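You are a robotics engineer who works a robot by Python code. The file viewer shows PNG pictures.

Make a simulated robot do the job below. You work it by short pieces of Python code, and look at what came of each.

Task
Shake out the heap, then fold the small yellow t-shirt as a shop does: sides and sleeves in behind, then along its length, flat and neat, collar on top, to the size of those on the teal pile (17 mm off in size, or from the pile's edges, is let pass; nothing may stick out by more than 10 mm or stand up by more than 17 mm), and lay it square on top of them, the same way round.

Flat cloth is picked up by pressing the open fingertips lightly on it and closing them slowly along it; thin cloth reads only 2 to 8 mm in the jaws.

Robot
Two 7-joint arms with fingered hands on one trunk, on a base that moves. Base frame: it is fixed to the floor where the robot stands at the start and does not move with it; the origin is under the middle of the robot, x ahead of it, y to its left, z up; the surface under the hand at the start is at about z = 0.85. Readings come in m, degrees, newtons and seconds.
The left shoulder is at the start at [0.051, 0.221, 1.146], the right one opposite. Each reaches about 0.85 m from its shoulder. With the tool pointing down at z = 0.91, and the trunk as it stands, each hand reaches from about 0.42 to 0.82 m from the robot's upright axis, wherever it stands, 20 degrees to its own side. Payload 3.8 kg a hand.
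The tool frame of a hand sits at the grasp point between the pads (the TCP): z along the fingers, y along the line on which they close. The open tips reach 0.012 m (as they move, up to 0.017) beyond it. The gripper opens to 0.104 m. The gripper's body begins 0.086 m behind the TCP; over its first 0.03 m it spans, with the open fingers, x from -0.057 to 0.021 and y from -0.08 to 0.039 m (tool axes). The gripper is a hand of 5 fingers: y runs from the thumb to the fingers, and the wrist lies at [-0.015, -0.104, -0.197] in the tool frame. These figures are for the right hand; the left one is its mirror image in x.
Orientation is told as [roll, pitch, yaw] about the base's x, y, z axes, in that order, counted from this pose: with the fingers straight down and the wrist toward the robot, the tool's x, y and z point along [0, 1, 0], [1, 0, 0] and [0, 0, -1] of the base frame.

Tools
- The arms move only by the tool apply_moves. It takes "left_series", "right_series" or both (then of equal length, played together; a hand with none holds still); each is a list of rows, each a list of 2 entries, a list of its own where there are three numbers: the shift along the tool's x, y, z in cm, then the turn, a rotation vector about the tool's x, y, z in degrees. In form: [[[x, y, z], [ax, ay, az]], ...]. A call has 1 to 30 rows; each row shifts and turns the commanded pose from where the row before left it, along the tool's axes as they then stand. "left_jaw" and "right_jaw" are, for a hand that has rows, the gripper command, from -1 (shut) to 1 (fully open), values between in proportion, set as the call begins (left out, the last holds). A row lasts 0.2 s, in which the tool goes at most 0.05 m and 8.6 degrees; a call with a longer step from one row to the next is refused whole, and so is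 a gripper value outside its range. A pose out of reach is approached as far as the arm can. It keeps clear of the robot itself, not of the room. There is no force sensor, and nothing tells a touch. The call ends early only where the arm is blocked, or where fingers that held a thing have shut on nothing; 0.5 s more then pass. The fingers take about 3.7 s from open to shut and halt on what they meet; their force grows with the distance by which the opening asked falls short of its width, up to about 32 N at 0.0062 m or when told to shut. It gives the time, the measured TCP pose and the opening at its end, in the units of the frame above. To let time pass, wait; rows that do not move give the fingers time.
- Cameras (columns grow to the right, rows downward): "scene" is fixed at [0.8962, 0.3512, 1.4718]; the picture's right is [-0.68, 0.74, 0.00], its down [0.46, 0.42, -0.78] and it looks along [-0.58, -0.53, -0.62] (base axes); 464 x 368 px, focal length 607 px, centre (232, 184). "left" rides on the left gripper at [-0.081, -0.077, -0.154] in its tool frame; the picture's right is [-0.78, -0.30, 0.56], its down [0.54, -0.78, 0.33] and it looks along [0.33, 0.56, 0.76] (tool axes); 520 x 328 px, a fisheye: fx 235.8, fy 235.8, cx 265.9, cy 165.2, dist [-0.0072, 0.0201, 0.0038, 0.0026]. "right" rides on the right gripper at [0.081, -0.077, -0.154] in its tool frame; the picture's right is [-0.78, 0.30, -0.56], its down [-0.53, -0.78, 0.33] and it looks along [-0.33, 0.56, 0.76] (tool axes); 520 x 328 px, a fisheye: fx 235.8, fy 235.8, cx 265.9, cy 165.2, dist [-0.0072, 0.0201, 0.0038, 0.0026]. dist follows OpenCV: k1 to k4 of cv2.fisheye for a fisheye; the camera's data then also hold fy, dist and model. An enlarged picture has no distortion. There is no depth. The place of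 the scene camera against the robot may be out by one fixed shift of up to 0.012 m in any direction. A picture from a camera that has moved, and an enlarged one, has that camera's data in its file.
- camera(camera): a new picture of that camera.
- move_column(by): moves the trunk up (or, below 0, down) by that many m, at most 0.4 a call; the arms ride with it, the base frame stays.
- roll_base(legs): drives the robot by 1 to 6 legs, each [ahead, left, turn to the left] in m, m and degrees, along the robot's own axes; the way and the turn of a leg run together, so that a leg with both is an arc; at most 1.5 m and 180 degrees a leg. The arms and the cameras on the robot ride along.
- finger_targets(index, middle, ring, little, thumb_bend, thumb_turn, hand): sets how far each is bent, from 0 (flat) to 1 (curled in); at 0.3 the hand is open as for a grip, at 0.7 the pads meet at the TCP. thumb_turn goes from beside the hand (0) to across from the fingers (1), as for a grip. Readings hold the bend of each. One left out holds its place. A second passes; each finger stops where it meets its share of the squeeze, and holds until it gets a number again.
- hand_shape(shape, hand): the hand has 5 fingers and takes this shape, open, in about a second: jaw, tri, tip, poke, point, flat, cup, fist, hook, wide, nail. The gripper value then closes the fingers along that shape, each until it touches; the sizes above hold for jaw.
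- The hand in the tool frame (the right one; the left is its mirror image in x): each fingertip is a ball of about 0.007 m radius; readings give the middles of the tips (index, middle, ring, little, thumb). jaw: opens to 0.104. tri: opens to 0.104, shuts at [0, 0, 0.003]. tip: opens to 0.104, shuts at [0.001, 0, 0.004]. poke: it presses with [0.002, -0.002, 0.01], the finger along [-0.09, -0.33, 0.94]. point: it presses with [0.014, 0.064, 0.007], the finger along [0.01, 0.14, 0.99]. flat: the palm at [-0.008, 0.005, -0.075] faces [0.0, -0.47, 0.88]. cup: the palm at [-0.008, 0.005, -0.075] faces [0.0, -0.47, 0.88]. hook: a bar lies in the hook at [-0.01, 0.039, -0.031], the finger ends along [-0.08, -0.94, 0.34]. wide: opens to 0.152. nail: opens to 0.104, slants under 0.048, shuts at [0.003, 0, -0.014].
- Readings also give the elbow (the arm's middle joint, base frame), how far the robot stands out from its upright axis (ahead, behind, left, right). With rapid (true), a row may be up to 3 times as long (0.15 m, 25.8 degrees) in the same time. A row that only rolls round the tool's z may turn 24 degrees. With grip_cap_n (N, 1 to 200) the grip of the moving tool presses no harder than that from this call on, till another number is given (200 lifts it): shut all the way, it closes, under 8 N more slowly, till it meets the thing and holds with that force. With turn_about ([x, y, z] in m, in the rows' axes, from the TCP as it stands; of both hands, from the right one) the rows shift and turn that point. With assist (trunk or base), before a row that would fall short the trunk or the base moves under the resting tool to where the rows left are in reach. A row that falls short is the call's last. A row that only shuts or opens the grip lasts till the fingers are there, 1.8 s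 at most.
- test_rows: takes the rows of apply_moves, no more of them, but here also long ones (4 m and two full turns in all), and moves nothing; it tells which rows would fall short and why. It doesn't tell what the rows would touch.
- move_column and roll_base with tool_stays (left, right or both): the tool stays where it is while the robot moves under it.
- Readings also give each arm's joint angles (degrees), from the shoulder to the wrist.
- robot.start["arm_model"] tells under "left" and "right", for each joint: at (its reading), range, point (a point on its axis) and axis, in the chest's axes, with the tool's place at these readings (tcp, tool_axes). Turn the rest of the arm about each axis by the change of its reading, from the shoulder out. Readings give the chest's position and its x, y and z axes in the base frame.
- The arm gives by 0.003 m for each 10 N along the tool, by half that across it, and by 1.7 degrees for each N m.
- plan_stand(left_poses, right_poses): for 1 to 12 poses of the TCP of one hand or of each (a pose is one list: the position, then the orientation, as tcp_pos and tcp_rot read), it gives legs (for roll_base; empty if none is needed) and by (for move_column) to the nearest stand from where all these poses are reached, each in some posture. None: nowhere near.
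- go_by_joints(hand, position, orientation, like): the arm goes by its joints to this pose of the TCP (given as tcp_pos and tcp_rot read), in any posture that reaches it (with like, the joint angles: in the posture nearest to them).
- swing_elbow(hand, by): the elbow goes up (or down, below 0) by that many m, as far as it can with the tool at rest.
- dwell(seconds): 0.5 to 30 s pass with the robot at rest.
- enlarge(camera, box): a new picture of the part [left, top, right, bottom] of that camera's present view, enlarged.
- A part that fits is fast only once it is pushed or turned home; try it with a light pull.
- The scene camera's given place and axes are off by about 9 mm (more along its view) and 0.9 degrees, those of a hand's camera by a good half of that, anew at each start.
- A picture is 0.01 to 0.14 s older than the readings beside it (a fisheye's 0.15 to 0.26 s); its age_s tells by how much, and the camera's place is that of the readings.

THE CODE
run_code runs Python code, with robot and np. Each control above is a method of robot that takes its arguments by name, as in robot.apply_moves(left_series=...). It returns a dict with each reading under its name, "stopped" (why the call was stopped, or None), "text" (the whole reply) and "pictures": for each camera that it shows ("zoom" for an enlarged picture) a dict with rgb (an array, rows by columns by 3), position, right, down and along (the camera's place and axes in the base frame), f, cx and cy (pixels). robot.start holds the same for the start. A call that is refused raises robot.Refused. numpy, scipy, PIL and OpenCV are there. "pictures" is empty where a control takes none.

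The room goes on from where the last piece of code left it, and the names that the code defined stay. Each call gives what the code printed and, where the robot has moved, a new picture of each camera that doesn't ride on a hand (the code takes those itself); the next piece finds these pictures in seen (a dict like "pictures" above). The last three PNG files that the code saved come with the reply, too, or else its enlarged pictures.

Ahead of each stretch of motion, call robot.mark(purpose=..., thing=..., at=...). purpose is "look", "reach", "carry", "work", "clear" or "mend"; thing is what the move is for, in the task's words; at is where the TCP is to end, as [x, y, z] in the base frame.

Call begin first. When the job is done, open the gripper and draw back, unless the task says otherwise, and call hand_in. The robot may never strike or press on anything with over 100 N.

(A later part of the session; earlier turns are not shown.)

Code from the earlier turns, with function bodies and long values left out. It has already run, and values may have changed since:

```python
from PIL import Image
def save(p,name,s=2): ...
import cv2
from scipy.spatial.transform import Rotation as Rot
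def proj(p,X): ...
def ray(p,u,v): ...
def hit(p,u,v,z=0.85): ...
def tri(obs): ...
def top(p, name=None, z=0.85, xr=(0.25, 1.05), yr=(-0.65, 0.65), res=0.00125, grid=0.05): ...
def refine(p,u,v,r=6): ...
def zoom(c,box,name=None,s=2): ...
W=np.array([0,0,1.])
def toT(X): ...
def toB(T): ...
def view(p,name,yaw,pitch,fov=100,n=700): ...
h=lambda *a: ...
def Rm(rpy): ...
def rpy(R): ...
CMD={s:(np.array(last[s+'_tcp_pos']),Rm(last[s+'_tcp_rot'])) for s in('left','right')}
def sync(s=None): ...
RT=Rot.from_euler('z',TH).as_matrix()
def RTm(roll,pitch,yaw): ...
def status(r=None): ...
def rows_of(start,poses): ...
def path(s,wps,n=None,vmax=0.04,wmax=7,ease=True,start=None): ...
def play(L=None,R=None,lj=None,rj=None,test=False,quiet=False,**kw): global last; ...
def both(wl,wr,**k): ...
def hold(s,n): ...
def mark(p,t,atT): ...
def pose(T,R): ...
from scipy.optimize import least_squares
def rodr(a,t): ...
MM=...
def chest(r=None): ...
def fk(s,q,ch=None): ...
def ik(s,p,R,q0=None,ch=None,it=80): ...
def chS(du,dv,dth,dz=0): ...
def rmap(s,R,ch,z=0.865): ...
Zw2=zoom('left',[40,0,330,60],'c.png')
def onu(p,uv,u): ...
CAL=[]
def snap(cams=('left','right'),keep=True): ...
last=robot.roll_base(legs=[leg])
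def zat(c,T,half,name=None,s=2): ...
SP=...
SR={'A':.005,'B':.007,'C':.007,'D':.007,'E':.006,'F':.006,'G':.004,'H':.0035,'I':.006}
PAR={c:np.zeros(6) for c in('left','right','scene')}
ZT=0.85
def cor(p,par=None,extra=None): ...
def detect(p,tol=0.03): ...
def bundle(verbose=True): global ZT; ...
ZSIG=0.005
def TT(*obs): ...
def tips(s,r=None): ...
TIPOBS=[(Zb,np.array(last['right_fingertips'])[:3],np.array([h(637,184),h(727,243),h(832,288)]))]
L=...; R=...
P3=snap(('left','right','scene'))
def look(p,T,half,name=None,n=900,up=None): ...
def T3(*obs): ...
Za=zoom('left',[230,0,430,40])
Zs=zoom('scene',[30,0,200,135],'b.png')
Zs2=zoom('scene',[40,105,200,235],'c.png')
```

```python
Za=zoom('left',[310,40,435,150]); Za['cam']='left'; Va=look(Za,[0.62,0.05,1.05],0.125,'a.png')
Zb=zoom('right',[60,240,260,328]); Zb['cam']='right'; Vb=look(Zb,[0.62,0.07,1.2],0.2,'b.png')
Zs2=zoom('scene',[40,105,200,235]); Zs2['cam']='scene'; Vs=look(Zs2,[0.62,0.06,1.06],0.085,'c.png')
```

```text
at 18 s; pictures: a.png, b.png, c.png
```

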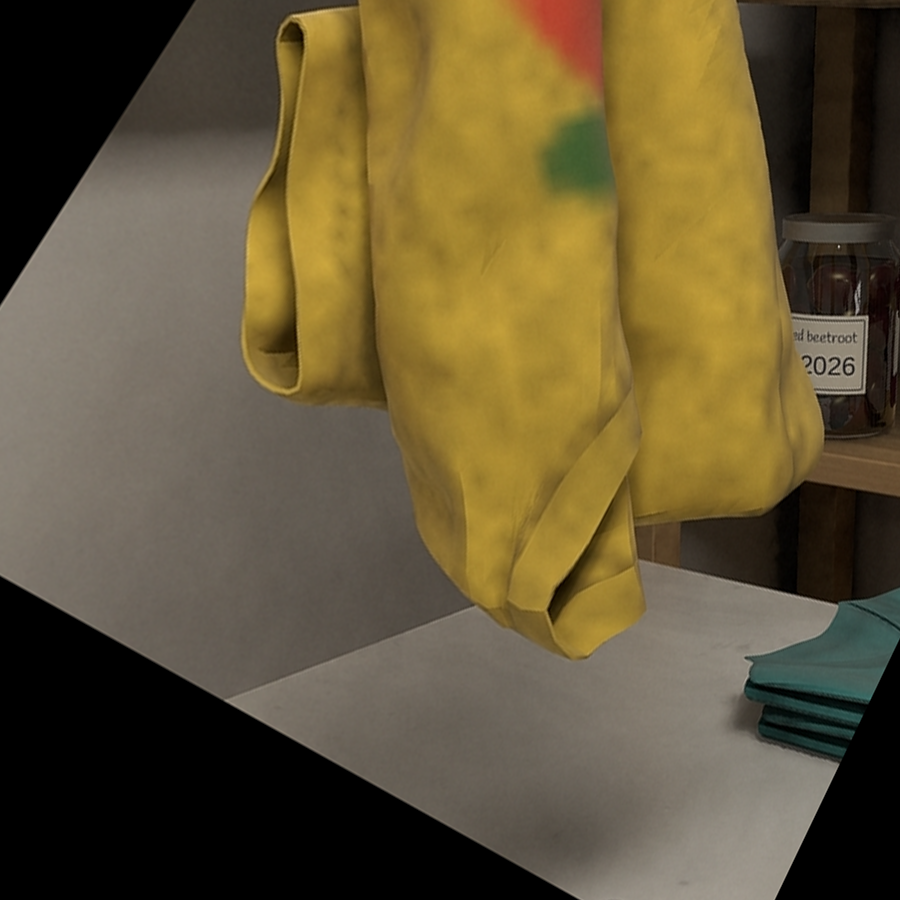

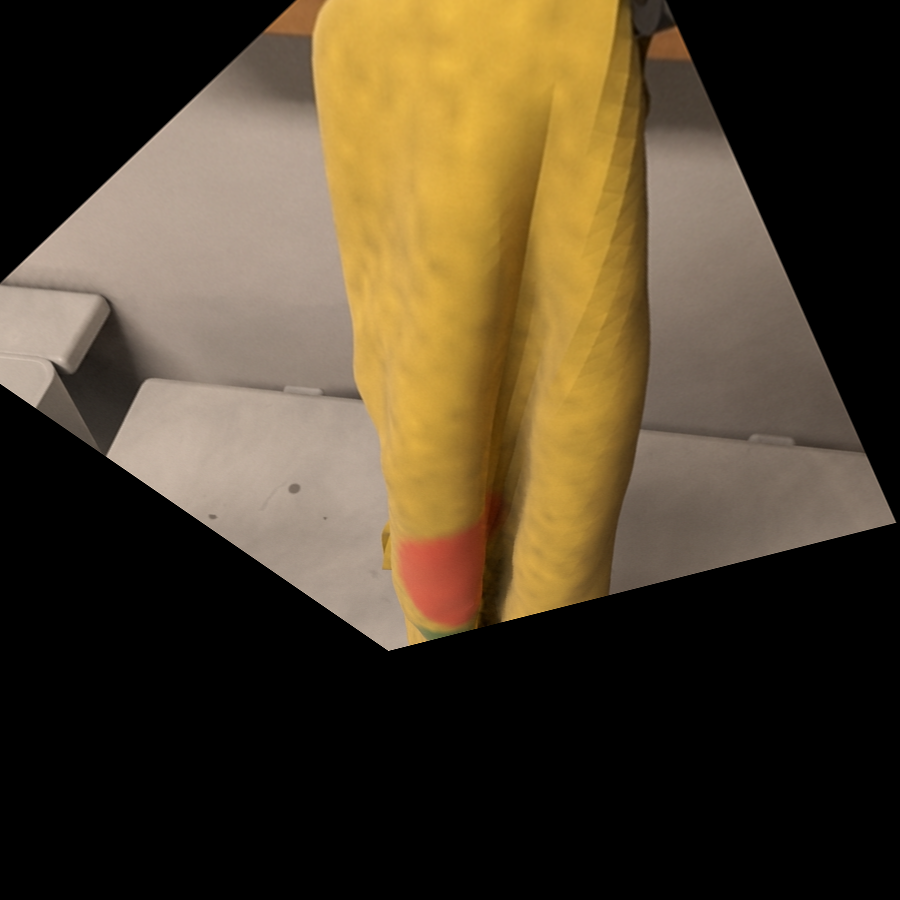

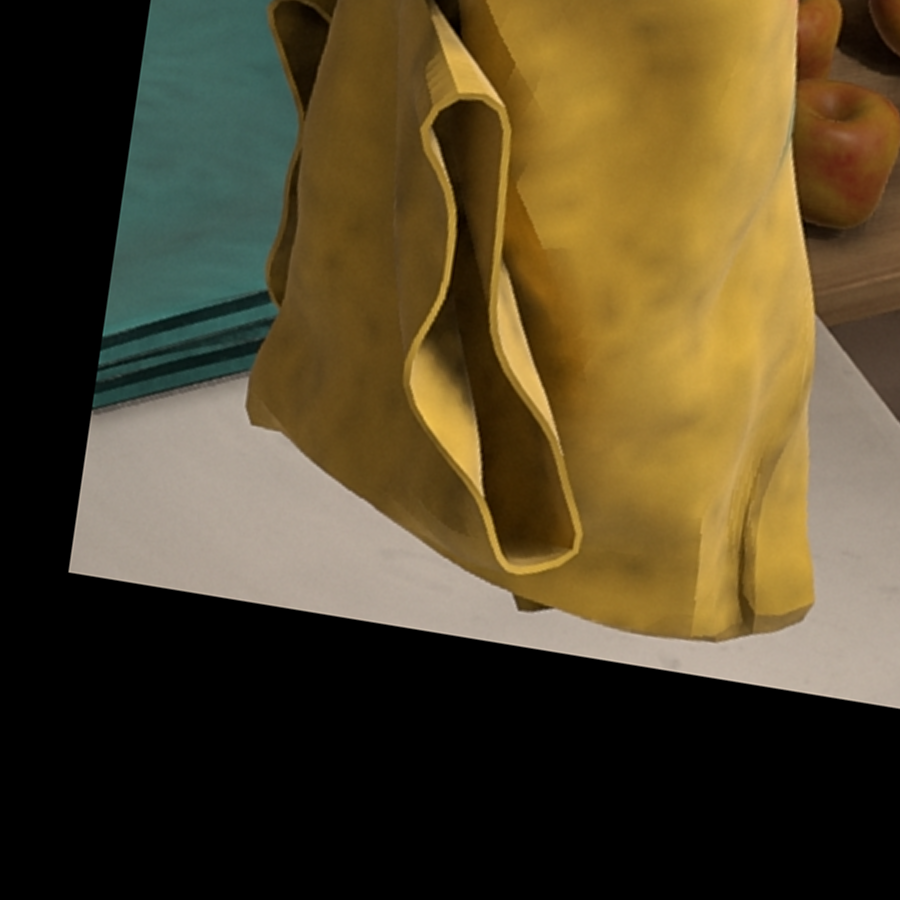

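```python
print('Bcuff underarm',T3((Va,292,20),(Vs,462,98)))
print('Bcuff top',T3((Va,280,393),(Vs,545,568)))
print('collar B',T3((Va,548,618),(Vs,815,605)),T3((Va,510,625),(Vs,752,632)))
print('bottom',T3((Va,580,658),(Vs,530,610)))
for uv in [(250,420),(300,5),(275,290),(650,635)]:
    o=toT(Vs['position']); d=toT(ray(Vs,*uv)); print(uv,[np.round(o+d*(v-o[1])/d[1],3).tolist() for v in(0.1,0.05,0,-0.05)])
for uv in [(800,480),(640,520),(580,658),(420,530),(635,440)]:
    o=toT(Va['position']); d=toT(ray(Va,*uv)); print(uv,[np.round(o+d*(v-o[1])/d[1],3).tolist() for v in(0.1,0.05,0,-0.05)])
top(cor(P3['left']),'a.png',z=ZT); top(cor(P3['scene']),'b.png',z=ZT)
```

```text
Bcuff underarm (array([0.6324, 0.0952, 1.1645]), [0.0002, 0.0002])
Bcuff top (array([0.6232, 0.1115, 1.0745]), [0.0007, 0.0007])
collar B (array([0.5557, 0.0906, 1.0254]), [0.0011, 0.0011]) (array([0.5682, 0.0888, 1.0206]), [0.0007, 0.0007])
bottom (array([0.5897, 0.0315, 0.9885]), [0.0028, 0.0028])
(250, 420) [[0.672, 0.1, 1.114], [0.656, 0.05, 1.071], [0.64, 0.0, 1.028], [0.623, -0.05, 0.986]]
(300, 5) [[0.661, 0.1, 1.191], [0.644, 0.05, 1.158], [0.626, 0.0, 1.125], [0.608, -0.05, 1.092]]
(275, 290) [[0.667, 0.1, 1.139], [0.65, 0.05, 1.099], [0.633, 0.0, 1.06], [0.616, -0.05, 1.02]]
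(650, 635) [[0.596, 0.1, 1.038], [0.571, 0.05, 0.987], [0.545, 0.0, 0.935], [0.52, -0.05, 0.883]]
(800, 480) [[0.486, 0.1, 1.074], [0.512, 0.05, 1.059], [0.539, 0.0, 1.045], [0.565, -0.05, 1.031]]
(640, 520) [[0.524, 0.1, 1.058], [0.557, 0.05, 1.042], [0.59, 0.0, 1.025], [0.623, -0.05, 1.008]]
(580, 658) [[0.539, 0.1, 1.023], [0.574, 0.05, 1.0], [0.61, 0.0, 0.977], [0.646, -0.05, 0.953]]
(420, 530) [[0.587, 0.1, 1.044], [0.631, 0.05, 1.025], [0.676, 0.0, 1.005], [0.72, -0.05, 0.986]]
(635, 440) [[0.525, 0.1, 1.076], [0.559, 0.05, 1.062], [0.592, 0.0, 1.048], [0.625, -0.05, 1.034]]
at 18 s; pictures: a.png, b.png
```

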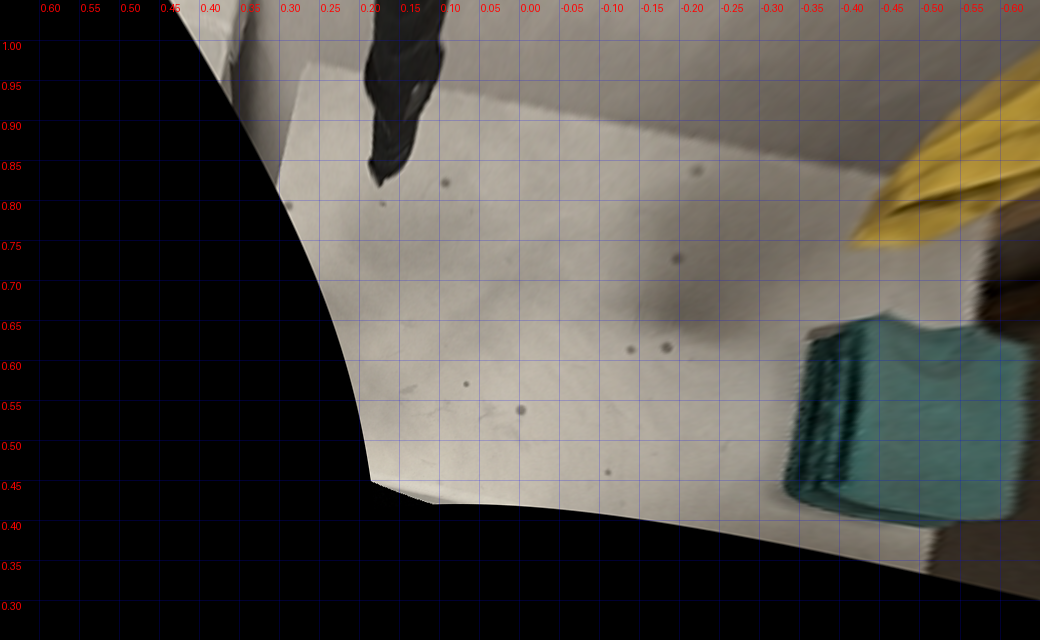

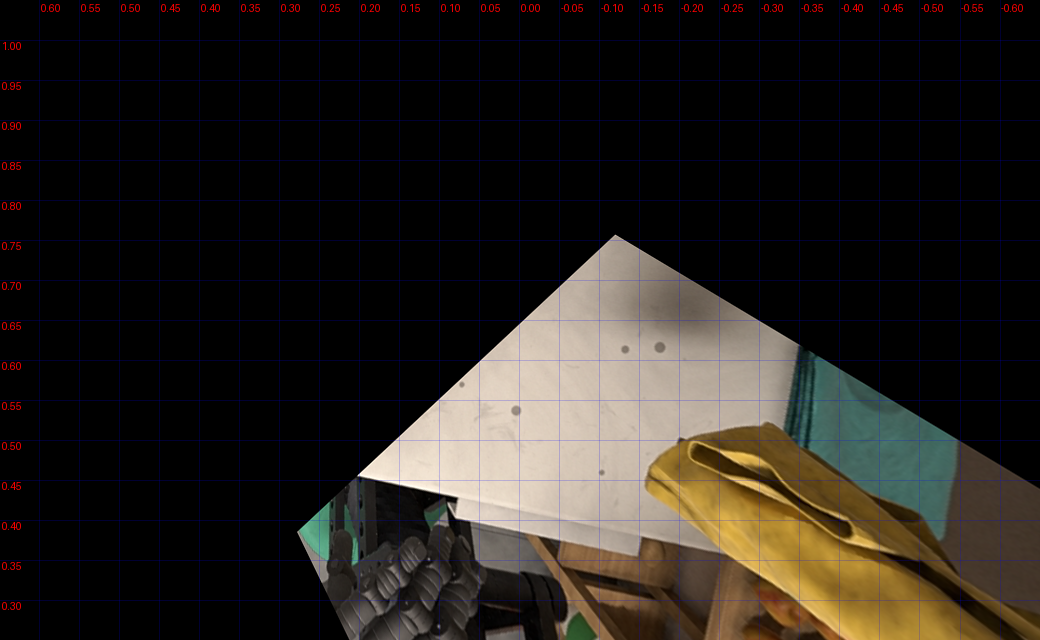

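```python
SP['J']=[0.537,-0.001]; SP['K']=[0.570,0.067]; SR['J']=.006; SR['K']=.0035
def bundle(verbose=True):
    global ZT
    keys=list(SP); pics=[p for p in CAL if len(p.get('obs',{}))>=1]
    S0=np.array([SP[k] for k in keys]).ravel()
    x0=np.r_[PAR['left'],PAR['right'],PAR['scene'],ZT,S0,np.zeros(6*len(pics))]
    o=19+2*len(keys)
    def res(x,parts=False):
        par=dict(left=x[:6],right=x[6:12],scene=x[12:18]); z=x[18]; S=x[19:o].reshape(-1,2); r=[]; pr=[]
        for i,p in enumerate(pics):
            e=x[o+6*i:o+6*i+6]; q=cor(p,par[p['cam']],e); ks=list(p['obs'])
            X=np.c_[S[[keys.index(k) for k in ks]],np.full(len(ks),z)]
            r.append((proj(q,X)-np.array([p['obs'][k] for k in ks])).ravel()/0.4)
            pr.append(e/(np.r_[[.002]*3,[.004]*3] if p['cam']!='scene' else 1e-4))
        for p,tp,uv in TIPOBS:
            X=p['tcp']+tp@p['R'].T; pr.append((proj(cor(p,par[p['cam']]),X)-uv).ravel()/(0.001*p['f']/0.17))
        pr+= [x[:3]/.004,x[3:6]/.007,x[6:9]/.005,x[9:12]/.007,x[12:15]/.009,x[15:18]/.012,[(z-ZPRI)/ZSIG],(x[19:o]-S0)/0.05]
        if parts: return r
        return np.concatenate(r+pr)
    s=least_squares(res,x0,loss='soft_l1',x_scale=0.003); x=s.x
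    PAR['left'],PAR['right'],PAR['scene']=x[:6],x[6:12],x[12:18]; ZT=x[18]
    for i,k in enumerate(keys): SP[k]=x[19+2*i:21+2*i].tolist()
    for i,p in enumerate(pics): p['extra']=x[o+6*i:o+6*i+6]
    if verbose:
        for c in PAR: print(c,np.round(PAR[c][:3]*1000,1),np.round(np.degrees(PAR[c][3:]),2))
        print('ZT',ZT); print([ (p['cam'][0],''.join(p['obs']),round(float(np.abs(r).max()*0.4),1)) for p,r in zip(pics,res(x,True))])
ZPRI=0.85
for p in CAL: p['obs']=detect(p,0.02)
bundle()
def Raz(az,el,ydir):
    a,e=np.radians([az,el]); z=np.array([np.cos(a)*np.cos(e),np.sin(a)*np.cos(e),-np.sin(e)]); y=np.array(ydir,float); y-=z*(y@z); y/=np.linalg.norm(y)
    return RT@np.stack([np.cross(y,z),y,z],1)
def Rshake(az,el,roll=0):
    a=np.radians(az); R=Raz(az,el,[-np.sin(a),np.cos(a),0]); return R@Rot.from_euler('z',roll,degrees=True).as_matrix()
def chk(s,poses,q0=None):
    q=np.array(q0 if q0 is not None else last[s+'_joint angles']); worst=0; ev=[]
    for p,R in poses:
        q,e=ik(s,p,R,q); worst=max(worst,e); ev.append(toT(fk(s,q)[2][3]))
    print(s,'worst',round(worst,4),'q',np.round(q),'elbow',np.round(ev[-1],2),'min v',round(min(e[1] for e in ev),2))
L,R=both([([0.52,0.19,1.08],Rshake(-45,15))],[([0.68,0.02,1.40],RTm(0,-45,-30))],vmax=0.035)
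play(L,R,test=True); chk('left',L); chk('right',R)
```

```text
left [-2.6  2.9 -3.9] [ 0.05 -0.58  0.2 ]
right [ 2.9 -2.  10.7] [-0.14  0.18  0.28]
scene [9.2 4.9 4.1] [-0.09  0.62 -0.43]
ZT 0.8542341037164686
[('l', 'ABCDEGI', 0.2), ('r', 'ABCDEGH', 0.1), ('s', 'ABH', 0.1), ('l', 'ABCDEG', 0.1), ('r', 'ABCDEGH', 0.2), ('r', 'EGH', 0.1), ('l', 'CEHJK', 0.3), ('r', 'EFG', 0.1), ('s', 'AHJK', 0.1)]
left hand would fall short: row 8, 9, 10, 11, 12, 13, 14, 15, 16 (row 8: joint 4 at its end (1 is at the shoulder); short by 0.009 m and 6.0 degrees; the last pose is in reach with the trunk moved by 0.15 m; with assist the robot looks for a place from which the rows are in reach)
left fingertips at the last pose, as now bent (base frame): [[0.595, 0.121, 1.085], [0.594, 0.124, 1.069], [0.59, 0.131, 1.053], [0.575, 0.148, 1.044], [0.497, 0.057, 1.08]]
right fingertips at the last pose, as now bent (base frame): [[0.68, -0.105, 1.4], [0.67, -0.117, 1.4], [0.652, -0.126, 1.399], [0.636, -0.132, 1.41], [0.667, -0.102, 1.39]]
left worst 0.076 q [ -4. 117.  -2. 141. 161.  35.  29.] elbow [0.19 0.52 1.27] min v 0.52
right worst 0.0001 q [ 136.    0.  -84.   61. -144.  102. -111.] elbow [ 0.36 -0.16  1.33] min v -0.31
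at 18 s; pictures: scene
```

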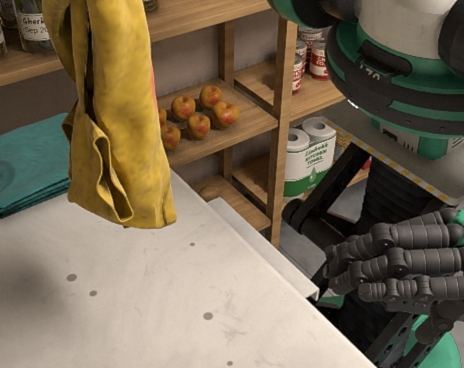

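```python
L,R=both([([0.56,0.14,1.07],Rshake(-58,15))],[([0.68,-0.06,1.38],RTm(0,-45,-45))],vmax=0.03,wmax=6)
play(L,R,test=True); chk('left',L+path('left',[([0.62,0.0,1.04],None)],start=L[-1])); chk('right',R); print(len(L))
```

```text
left hand would fall short: row 13, 14, 15, 16, 18 (row 13: joint 4 at its end (1 is at the shoulder); short by 0.012 m and 5.0 degrees; the last pose is in reach with the trunk moved by 0.05 m; with assist the robot looks for a place from which the rows are in reach)
left fingertips at the last pose, as now bent (base frame): [[0.631, 0.052, 1.075], [0.631, 0.055, 1.059], [0.629, 0.064, 1.043], [0.618, 0.083, 1.034], [0.521, 0.012, 1.07]]
right fingertips at the last pose, as now bent (base frame): [[0.665, -0.186, 1.38], [0.652, -0.195, 1.38], [0.633, -0.2, 1.379], [0.616, -0.201, 1.39], [0.654, -0.18, 1.37]]
left worst 0.0488 q [-63. 144.  53. 123. 161.  61.  25.] elbow [0.37 0.41 1.21] min v 0.41
right worst 0.0001 q [ 134.    6.  -88.   64. -147.  111. -108.] elbow [ 0.37 -0.18  1.32] min v -0.32
19
at 18 s; pictures: scene
```

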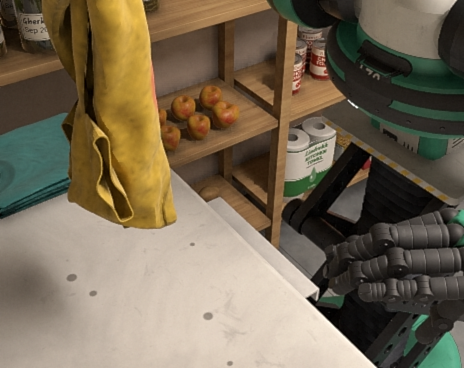

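```python
rng=np.random.default_rng(0)
def sols(s,T,R,n=40,ch=None):
    out=[]; m=MM[s]
    for _ in range(n):
        q0=np.r_[rng.uniform(0,110),rng.uniform(10,80),rng.uniform(-100,-10),rng.uniform(60,130),rng.uniform(m['rg'][4:,0]*.9,m['rg'][4:,1]*.9)]
        q,e=ik(s,toB(T),R,q0,ch=ch,it=60)
        if e<1e-3: out.append((q,toT(fk(s,q,ch)[2][3])))
    return out
for T,R in [([0.56,0.12,1.07],Rshake(-58,15)),([0.62,0.0,1.04],Rshake(-55,15)),([0.6,0.25,1.25],RTm(0,-55,-20))]:
    print(T)
    for q,e in sorted(sols('left',T,R,24),key=lambda a:(np.sign(a[0][5]),a[1][2])): print('  ',np.round(q),np.round(e,2))
```

```text
[0.56, 0.12, 1.07]
[0.62, 0.0, 1.04]
   [ 18.  -4. -29. 125. -13. -59.  92.] [0.21 0.23 0.86]
   [ 20.   1. -31. 125. -13. -60.  97.] [0.22 0.25 0.87]
   [ 11. -17. -24. 125. -13. -55.  76.] [0.17 0.16 0.87]
   [ 35.  20. -43. 125. -10. -64. 121.] [0.28 0.34 0.9 ]
   [ 38.  23. -46. 125. -10. -65. 125.] [0.29 0.35 0.92]
   [ 44.  27. -51. 125.  -9. -66. 132.] [0.3  0.37 0.94]
   [ 49.  31. -56. 125.  -7. -67. 138.] [0.32 0.39 0.96]
   [ 51.  32. -58. 125.  -7. -67. 140.] [0.32 0.39 0.96]
   [ 58.  35. -65. 125.  -6. -67. 146.] [0.33 0.41 0.99]
   [ 59.  36. -66. 125.  -6. -67. 147.] [0.34 0.41 1.  ]
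   [ 69.  39. -75. 125.  -4. -68. 156.] [0.35 0.42 1.03]
   [ 73.  39. -78. 125.  -3. -68. 158.] [0.35 0.42 1.05]
   [ 114.   34. -118.  125.    5.  -68. -169.] [0.38 0.4  1.2 ]
   [ 123.   29. -127.  125.    6.  -67. -160.] [0.38 0.38 1.24]
[0.6, 0.25, 1.25]
   [ 49.  17.  11. 132.  40. -81.   1.] [0.33 0.35 0.95]
   [ 48.  23.  10. 132.  42. -77.   5.] [0.32 0.38 0.96]
   [ 46.  34.   7. 132.  46. -71.  13.] [0.3  0.42 0.97]
   [ 44.  49.   3. 132.  50. -60.  23.] [0.27 0.48 1.01]
   [ 44.  52.   2. 132.  50. -58.  25.] [0.26 0.49 1.02]
   [ 44.  61.  -0. 132.  51. -52.  32.] [0.24 0.51 1.05]
   [ 44.  68.  -3. 132.  51. -47.  37.] [0.22 0.53 1.07]
   [ 54.  82. -17. 132.  50. -37.  49.] [0.19 0.55 1.13]
   [ 55.  83. -19. 132.  50. -36.  50.] [0.18 0.55 1.14]
   [ 60.  84. -24. 132.  49. -35.  51.] [0.18 0.55 1.14]
   [107.  87. -73. 132.  47. -32.  56.] [0.17 0.55 1.16]
   [109.  88. -74. 132.  47. -32.  56.] [0.17 0.55 1.16]
   [113.  88. -79. 132.  47. -32.  56.] [0.17 0.55 1.16]
   [ -4.  94.  37. 132.  46. -30.  61.] [0.16 0.55 1.18]
   [ 25. 109.   4. 132.  29. -21.  88.] [0.13 0.53 1.25]
   [  53.    1.   16.  132. -148.   90.  169.] [0.36 0.27 0.96]
   [  53.    1.   16.  132. -148.   90.  169.] [0.36 0.27 0.96]
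   [  53.    1.   16.  132. -148.   90.  169.] [0.36 0.27 0.96]
   [ 25. 132.  -3. 132. 161.  19. -29.] [0.1  0.48 1.34]
   [ 25. 132.  -3. 132. 161.  19. -28.] [0.1  0.48 1.34]
   [ 25. 132.  -3. 132. 161.  19. -28.] [0.1  0.48 1.34]
   [ 25. 135.  -4. 132. 156.  20. -21.] [0.1  0.47 1.35]
at 18 s; pictures: none, as the robot has not moved
```

```python
for T,R in [([0.70,-0.04,1.38],RTm(0,-55,-45)),([0.70,-0.04,1.38],RTm(0,-50,-40)),([0.69,-0.04,1.36],RTm(0,-55,-50))]:
    pr=path('right',[(T,R)],vmax=0.03,wmax=6); play(R=pr,test=True); chk('right',pr)
for T,R in [([0.59,0.15,1.07],Rshake(-62,15)),([0.58,0.15,1.06],Rshake(-65,20)),([0.58,0.17,1.06],Rshake(-70,20))]:
    print(T)
    for q,e in sorted(sols('left',T,R,12),key=lambda a:(np.sign(a[0][5]),a[1][2])): print('  ',np.round(q),np.round(e,2))
```

```text
every row is in reach
right fingertips at the last pose, as now bent (base frame): [[0.688, -0.17, 1.381], [0.675, -0.18, 1.381], [0.657, -0.184, 1.379], [0.638, -0.184, 1.388], [0.678, -0.166, 1.369]]
right worst 0.0001 q [ 132.    2.  -91.   63. -156.  108. -106.] elbow [ 0.37 -0.16  1.31] min v -0.32
every row is in reach
right fingertips at the last pose, as now bent (base frame): [[0.688, -0.169, 1.381], [0.676, -0.18, 1.381], [0.658, -0.186, 1.379], [0.64, -0.188, 1.389], [0.677, -0.165, 1.369]]
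right worst 0.0002 q [ 133.    5.  -88.   65. -152.  106. -108.] elbow [ 0.37 -0.18  1.31] min v -0.32
every row is in reach
right fingertips at the last pose, as now bent (base frame): [[0.678, -0.169, 1.361], [0.664, -0.177, 1.361], [0.645, -0.18, 1.359], [0.627, -0.178, 1.368], [0.668, -0.163, 1.349]]
right worst 0.0001 q [ 135.   -0.  -99.   62. -150.  112. -101.] elbow [ 0.37 -0.15  1.32] min v -0.32
[0.59, 0.15, 1.07]
   [ 14.  12.   0. 138.  30. -65.  75.] [0.19 0.32 0.86]
   [ 19.  52. -14. 138.  27. -46. 114.] [0.19 0.49 0.97]
   [  34.   70.  -31.  138. -161.   39.  -43.] [0.2  0.53 1.05]
   [  34.   70.  -32.  138. -161.   39.  -43.] [0.2  0.53 1.05]
[0.58, 0.15, 1.06]
   [ 18. -20.  10. 139.  23. -84.  43.] [0.21 0.16 0.88]
   [ 15.  26.  -2. 139.  35. -63.  81.] [0.19 0.38 0.89]
   [ 23.  62. -17. 139.  32. -44. 116.] [0.2  0.51 1.01]
   [ 54.  78. -52. 139.  23. -36. 139.] [0.2  0.54 1.1 ]
   [  24.   63.  -18.  139. -148.   44.  -63.] [0.2  0.51 1.02]
   [  35.   73.  -32.  139. -153.   39.  -50.] [0.2  0.53 1.07]
   [  39.   74.  -35.  139. -154.   38.  -48.] [0.2  0.53 1.08]
   [  70.   80.  -68.  139. -159.   35.  -36.] [0.21 0.54 1.12]
[0.58, 0.17, 1.06]
   [ 13.  49.  -1. 135.  50. -48.  88.] [0.18 0.48 0.96]
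   [ 21.  74. -16. 135.  43. -31. 112.] [0.18 0.54 1.07]
   [ 53.  84. -50. 135.  34. -24. 130.] [0.18 0.55 1.12]
   [ 54.  84. -51. 135.  33. -24. 130.] [0.18 0.55 1.12]
   [ 70.  85. -68. 135.  31. -23. 134.] [0.18 0.55 1.13]
   [ 75.  85. -73. 135.  30. -23. 135.] [0.19 0.55 1.13]
   [  41.   82.  -37.  135. -144.   25.  -54.] [0.18 0.55 1.11]
   [  77.   85.  -75.  135. -150.   23.  -45.] [0.19 0.55 1.13]
   [-13. 115.   8. 135. 161.  20.  21.] [0.2  0.52 1.25]
at 18 s; pictures: scene
```

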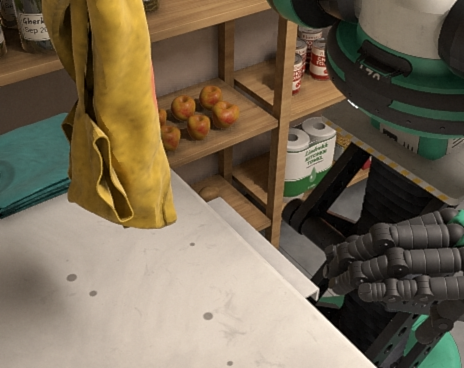

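```python
mark('work','shake out the yellow t-shirt',[0.70,-0.04,1.38])
play(R=path('right',[([0.70,-0.04,1.38],RTm(0,-52,-43))],vmax=0.03,wmax=6))
def gbj(s,T,R,like=None):
    global last
    a=dict(hand=s,position=[float(x) for x in toB(T)],orientation=[float(x) for x in rpy(R)])
    if like is not None: a['like']=[float(x) for x in like]
    last=robot.go_by_joints(**a); CMD[s]=(toB(T),R); status()
mark('reach','shoulder of the yellow t-shirt',[0.59,0.15,1.07])
gbj('left',[0.59,0.15,1.07],Rshake(-62,15),[25,50,-20,138,25,-48,115])
P4=snap(('left','scene'),keep=False); save(P4['left'],'a.png'); save(P4['scene'],'b.png')
```

```text
left T [0.5184 0.3303 1.1003] rotT [ -0.  -45.1 -40.1] err [-1.6  0.3  0.3] w 0.1036 q [103.6, 113.7, -90.2, 129.0, 153.8, -27.7, -63.1] elb [0.04 0.54 1.14]
right T [ 0.6982 -0.0407  1.3802] rotT [  0.2 -52.1 -42.9] err [-1.8 -0.7  0.2] w 0.0 q [141.7, 2.5, -103.6, 63.9, -137.6, 102.6, -100.0] elb [ 0.35 -0.17  1.34]
t 21.3 stopped None
left T [0.5899 0.1496 1.0696] rotT [-74.8   0.1  28.1] err [-0.1 -0.4 -0.4] w 0.1036 q [48.2, 75.0, -46.8, 138.2, 14.9, -38.0, 146.4] elb [0.21 0.53 1.09]
right T [ 0.6983 -0.0408  1.3803] rotT [  0.2 -52.1 -42.9] err [-1.7 -0.8  0.3] w 0.0 q [141.5, 2.7, -103.6, 64.2, -137.7, 102.6, -99.8] elb [ 0.35 -0.17  1.34]
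t 25.6 stopped None
at 26 s; pictures: scene, a.png, b.png
```

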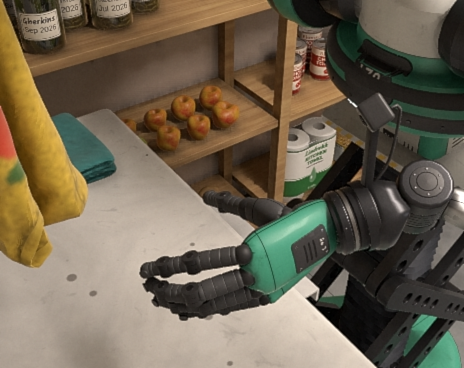

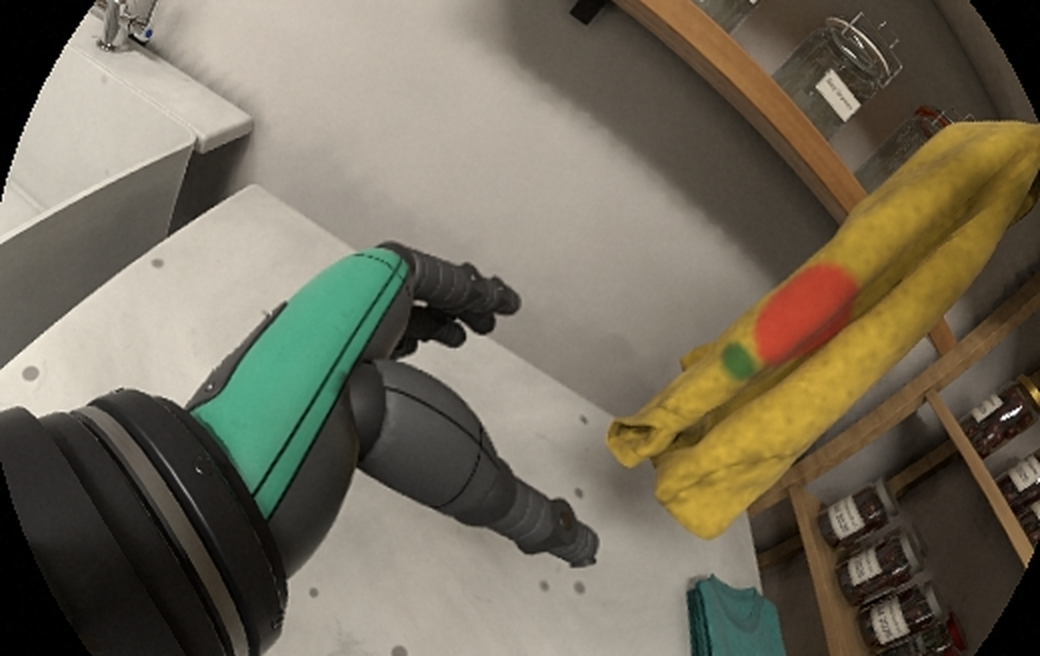

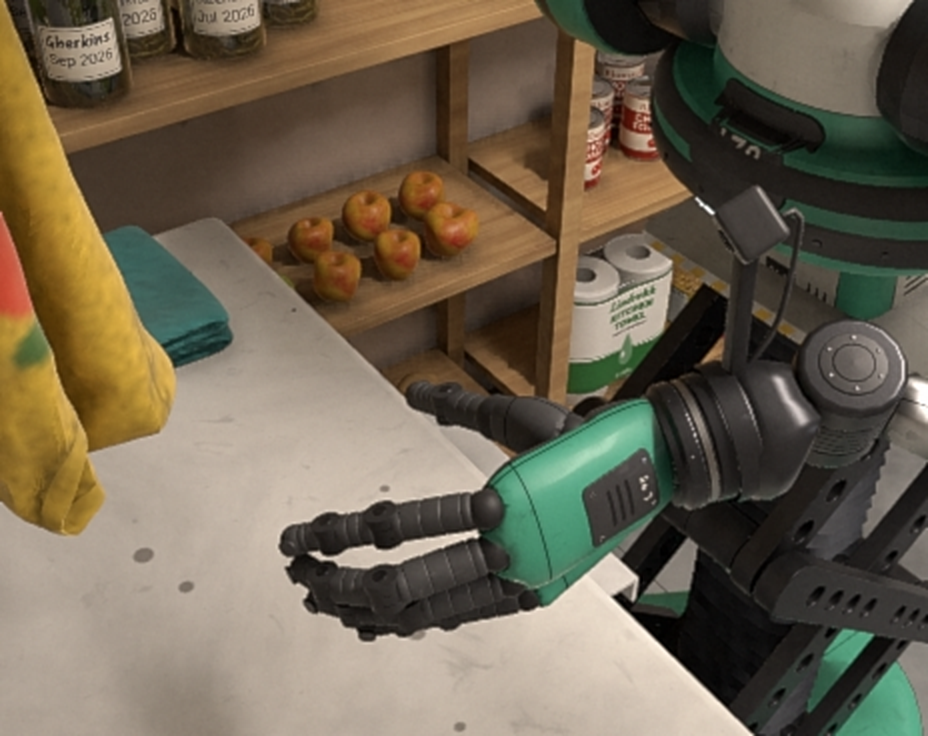

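```python
Za=zoom('left',[295,175,405,285]); Za['cam']='left'; Va=look(Za,[0.68,0.01,1.05],0.085,'a.png')
Zs2=zoom('scene',[0,150,130,275]); Zs2['cam']='scene'; Vs=look(Zs2,[0.67,0.01,1.05],0.07,'b.png')
Zb=zoom('right',[60,250,300,328]); Zb['cam']='right'; Vb=look(Zb,[0.68,0.0,1.15],0.2,'c.png')
```

```text
at 26 s; pictures: a.png, b.png, c.png
```

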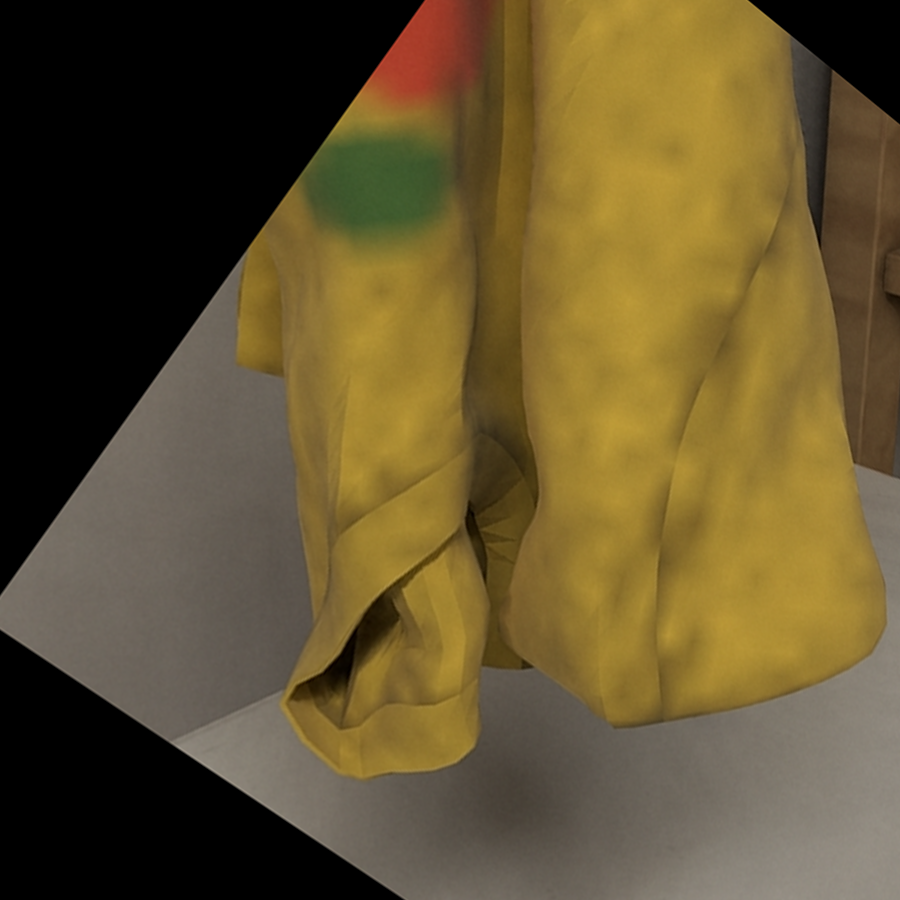

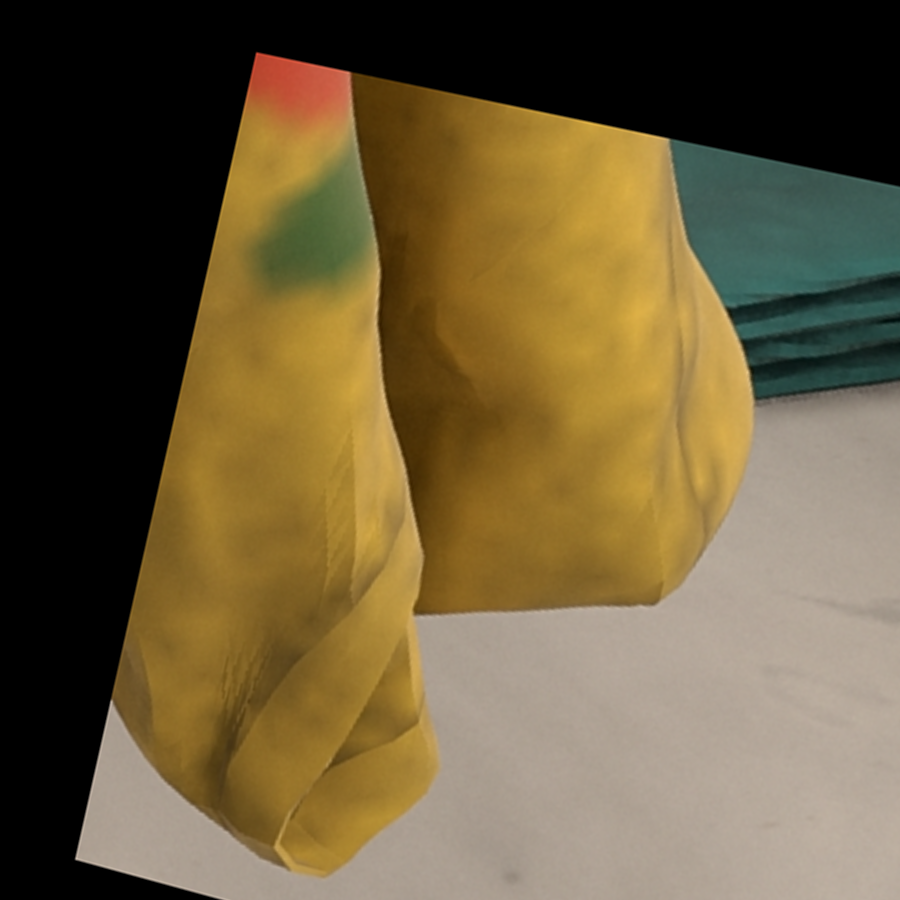

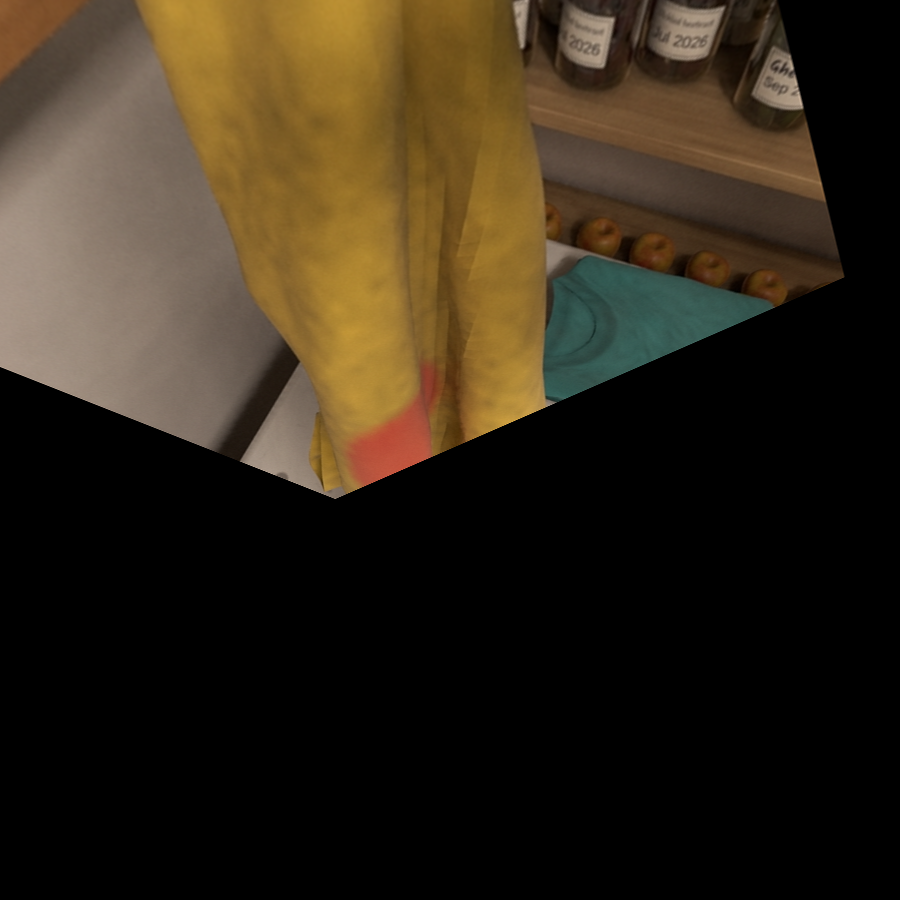

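```python
print('shoulder',T3((Va,613,725),(Vs,660,603)))
print('collar',T3((Va,285,700),(Vs,280,848)))
print('inner edge',T3((Va,510,645),(Vs,420,612)))
print('outer lobe',T3((Va,880,640),(Vs,745,480)), T3((Va,880,640),(Vs,700,560)))
print('seam',T3((Va,680,440),(Vs,680,370)),T3((Va,665,690),(Vs,700,545)))
print('leaf',T3((Va,380,185),(Vs,320,235)))
print(toT(Va['position']),toT(Vs['position']))
```

```text
shoulder (array([0.6351, 0.0121, 1.0114]), [0.0009, 0.0009])
collar (array([0.7041, 0.0329, 0.9944]), [0.0001, 0.0001])
inner edge (array([6.723e-01, 2.000e-04, 1.008e+00]), [0.001, 0.001])
outer lobe (array([ 0.609 , -0.0234,  1.0163]), [0.0088, 0.0088]) (array([ 0.6151, -0.0269,  1.0062]), [0.0156, 0.0156])
seam (array([0.6316, 0.0064, 1.0615]), [0.005, 0.005]) (array([0.6273, 0.008 , 1.0196]), [0.0001, 0.0001])
leaf (array([0.6915, 0.0166, 1.1001]), [0.0003, 0.0003])
[0.4564849  0.22783518 1.1874599 ] [0.80886686 0.51542443 1.46541126]
at 26 s; pictures: none, as the robot has not moved
```

```python
Rl=Rshake(-62,15); zl=toT(Rl[:,2]); apex=np.array([0.635,0.012,1.028]); G=apex+np.array([0.469,-0.883,0])*0.026
mark('reach','shoulder of the yellow t-shirt',G)
pl=path('left',[(G-zl*0.07+[0,0,-0.005],Rl),(G,Rl)],vmax=0.025)
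play(L=pl,lj=0.05)
Za=zat('left',G,0.06); Va=look(Za,G,0.06,'a.png'); Zs2=zoom('scene',[0,150,130,275],'b.png')
```

```text
left T [ 0.6467 -0.0106  1.027 ] rotT [-74.8   0.   28. ] err [-0.5  0.3 -1. ] w 0.0546 q [55.3, 34.2, -60.0, 117.8, -0.4, -53.8, 138.6] elb [0.33 0.4  0.98]
right T [ 0.6984 -0.0408  1.3803] rotT [  0.2 -52.1 -42.9] err [-1.6 -0.8  0.3] w 0.0 q [141.6, 2.6, -103.6, 64.1, -137.7, 102.6, -99.9] elb [ 0.35 -0.17  1.34]
t 28.2 stopped None
at 29 s; pictures: scene, a.png, b.png
```

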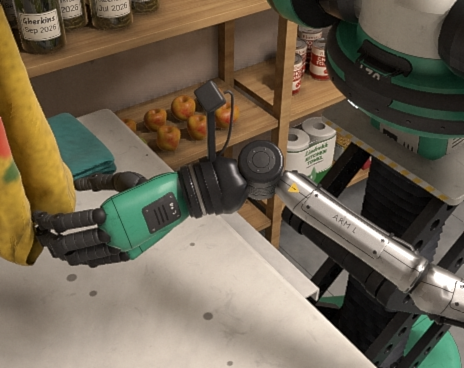

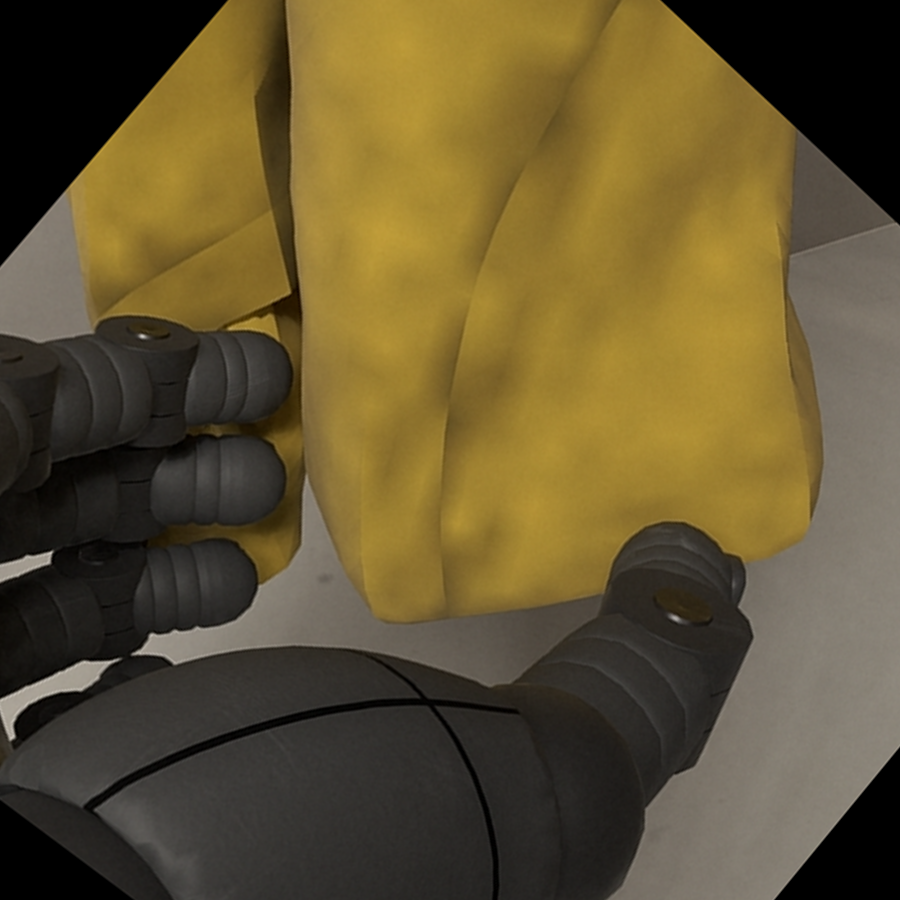

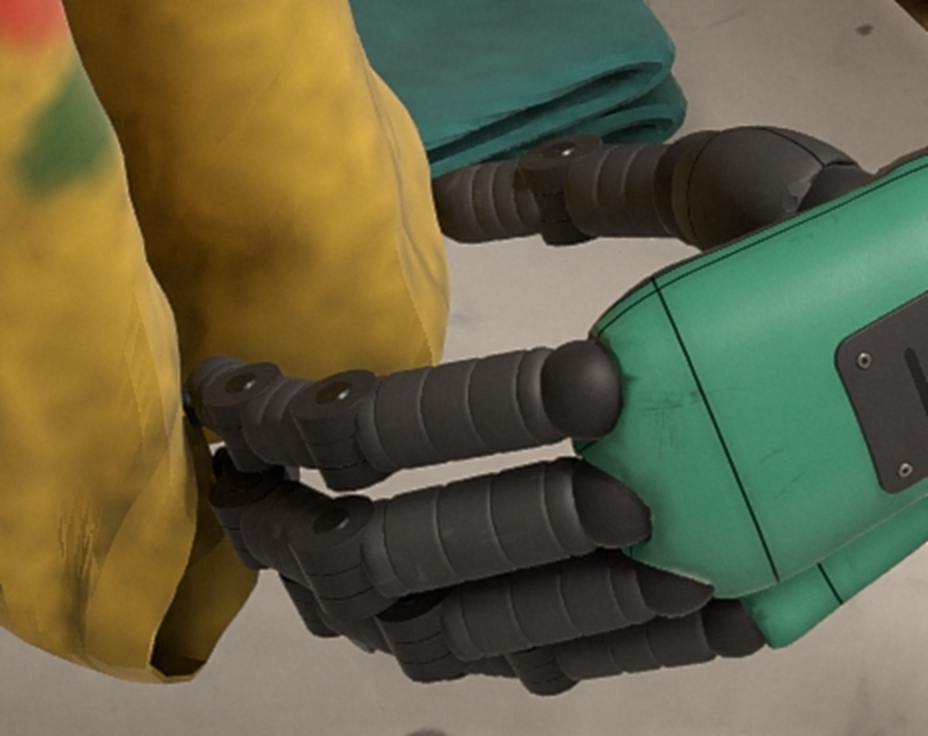

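```python
play(L=path('left',[(G+[0.001,-0.003,0.005],Rl)],n=8),lj=-1); print(last['left_fingertips'],last['left_bend'])
if max(last['left_bend'][:3])<0.68: play(L=hold('left',3)); print(last['left_fingertips'],last['left_bend'])
Za=zat('left',G,0.06); Va=look(Za,G,0.06,'a.png'); Zs2=zoom('scene',[0,150,130,275],'b.png')
```

```text
left T [ 0.6477 -0.0135  1.0317] rotT [-74.8   0.   28. ] err [-0.5  0.5 -1.3] w 0.0 q [55.9, 33.5, -59.8, 117.6, 0.2, -54.4, 138.1] elb [0.33 0.4  0.98]
right T [ 0.6984 -0.0409  1.3802] rotT [  0.2 -52.1 -42.9] err [-1.6 -0.9  0.2] w 0.0 q [141.6, 2.6, -103.6, 64.1, -137.7, 102.6, -99.9] elb [ 0.35 -0.17  1.34]
t 33.3 stopped None
[[-0.0073, 0.0038, 0.0057], [0.0119, 0.0006, 0.0034], [0.0278, -0.0002, 0.0013], [0.0434, 0.0012, -0.0111], [0.0007, -0.0083, 0.0033]] [0.68, 0.71, 0.72, 0.72, 0.71, 1.0]
at 33 s; pictures: scene, a.png, b.png
```

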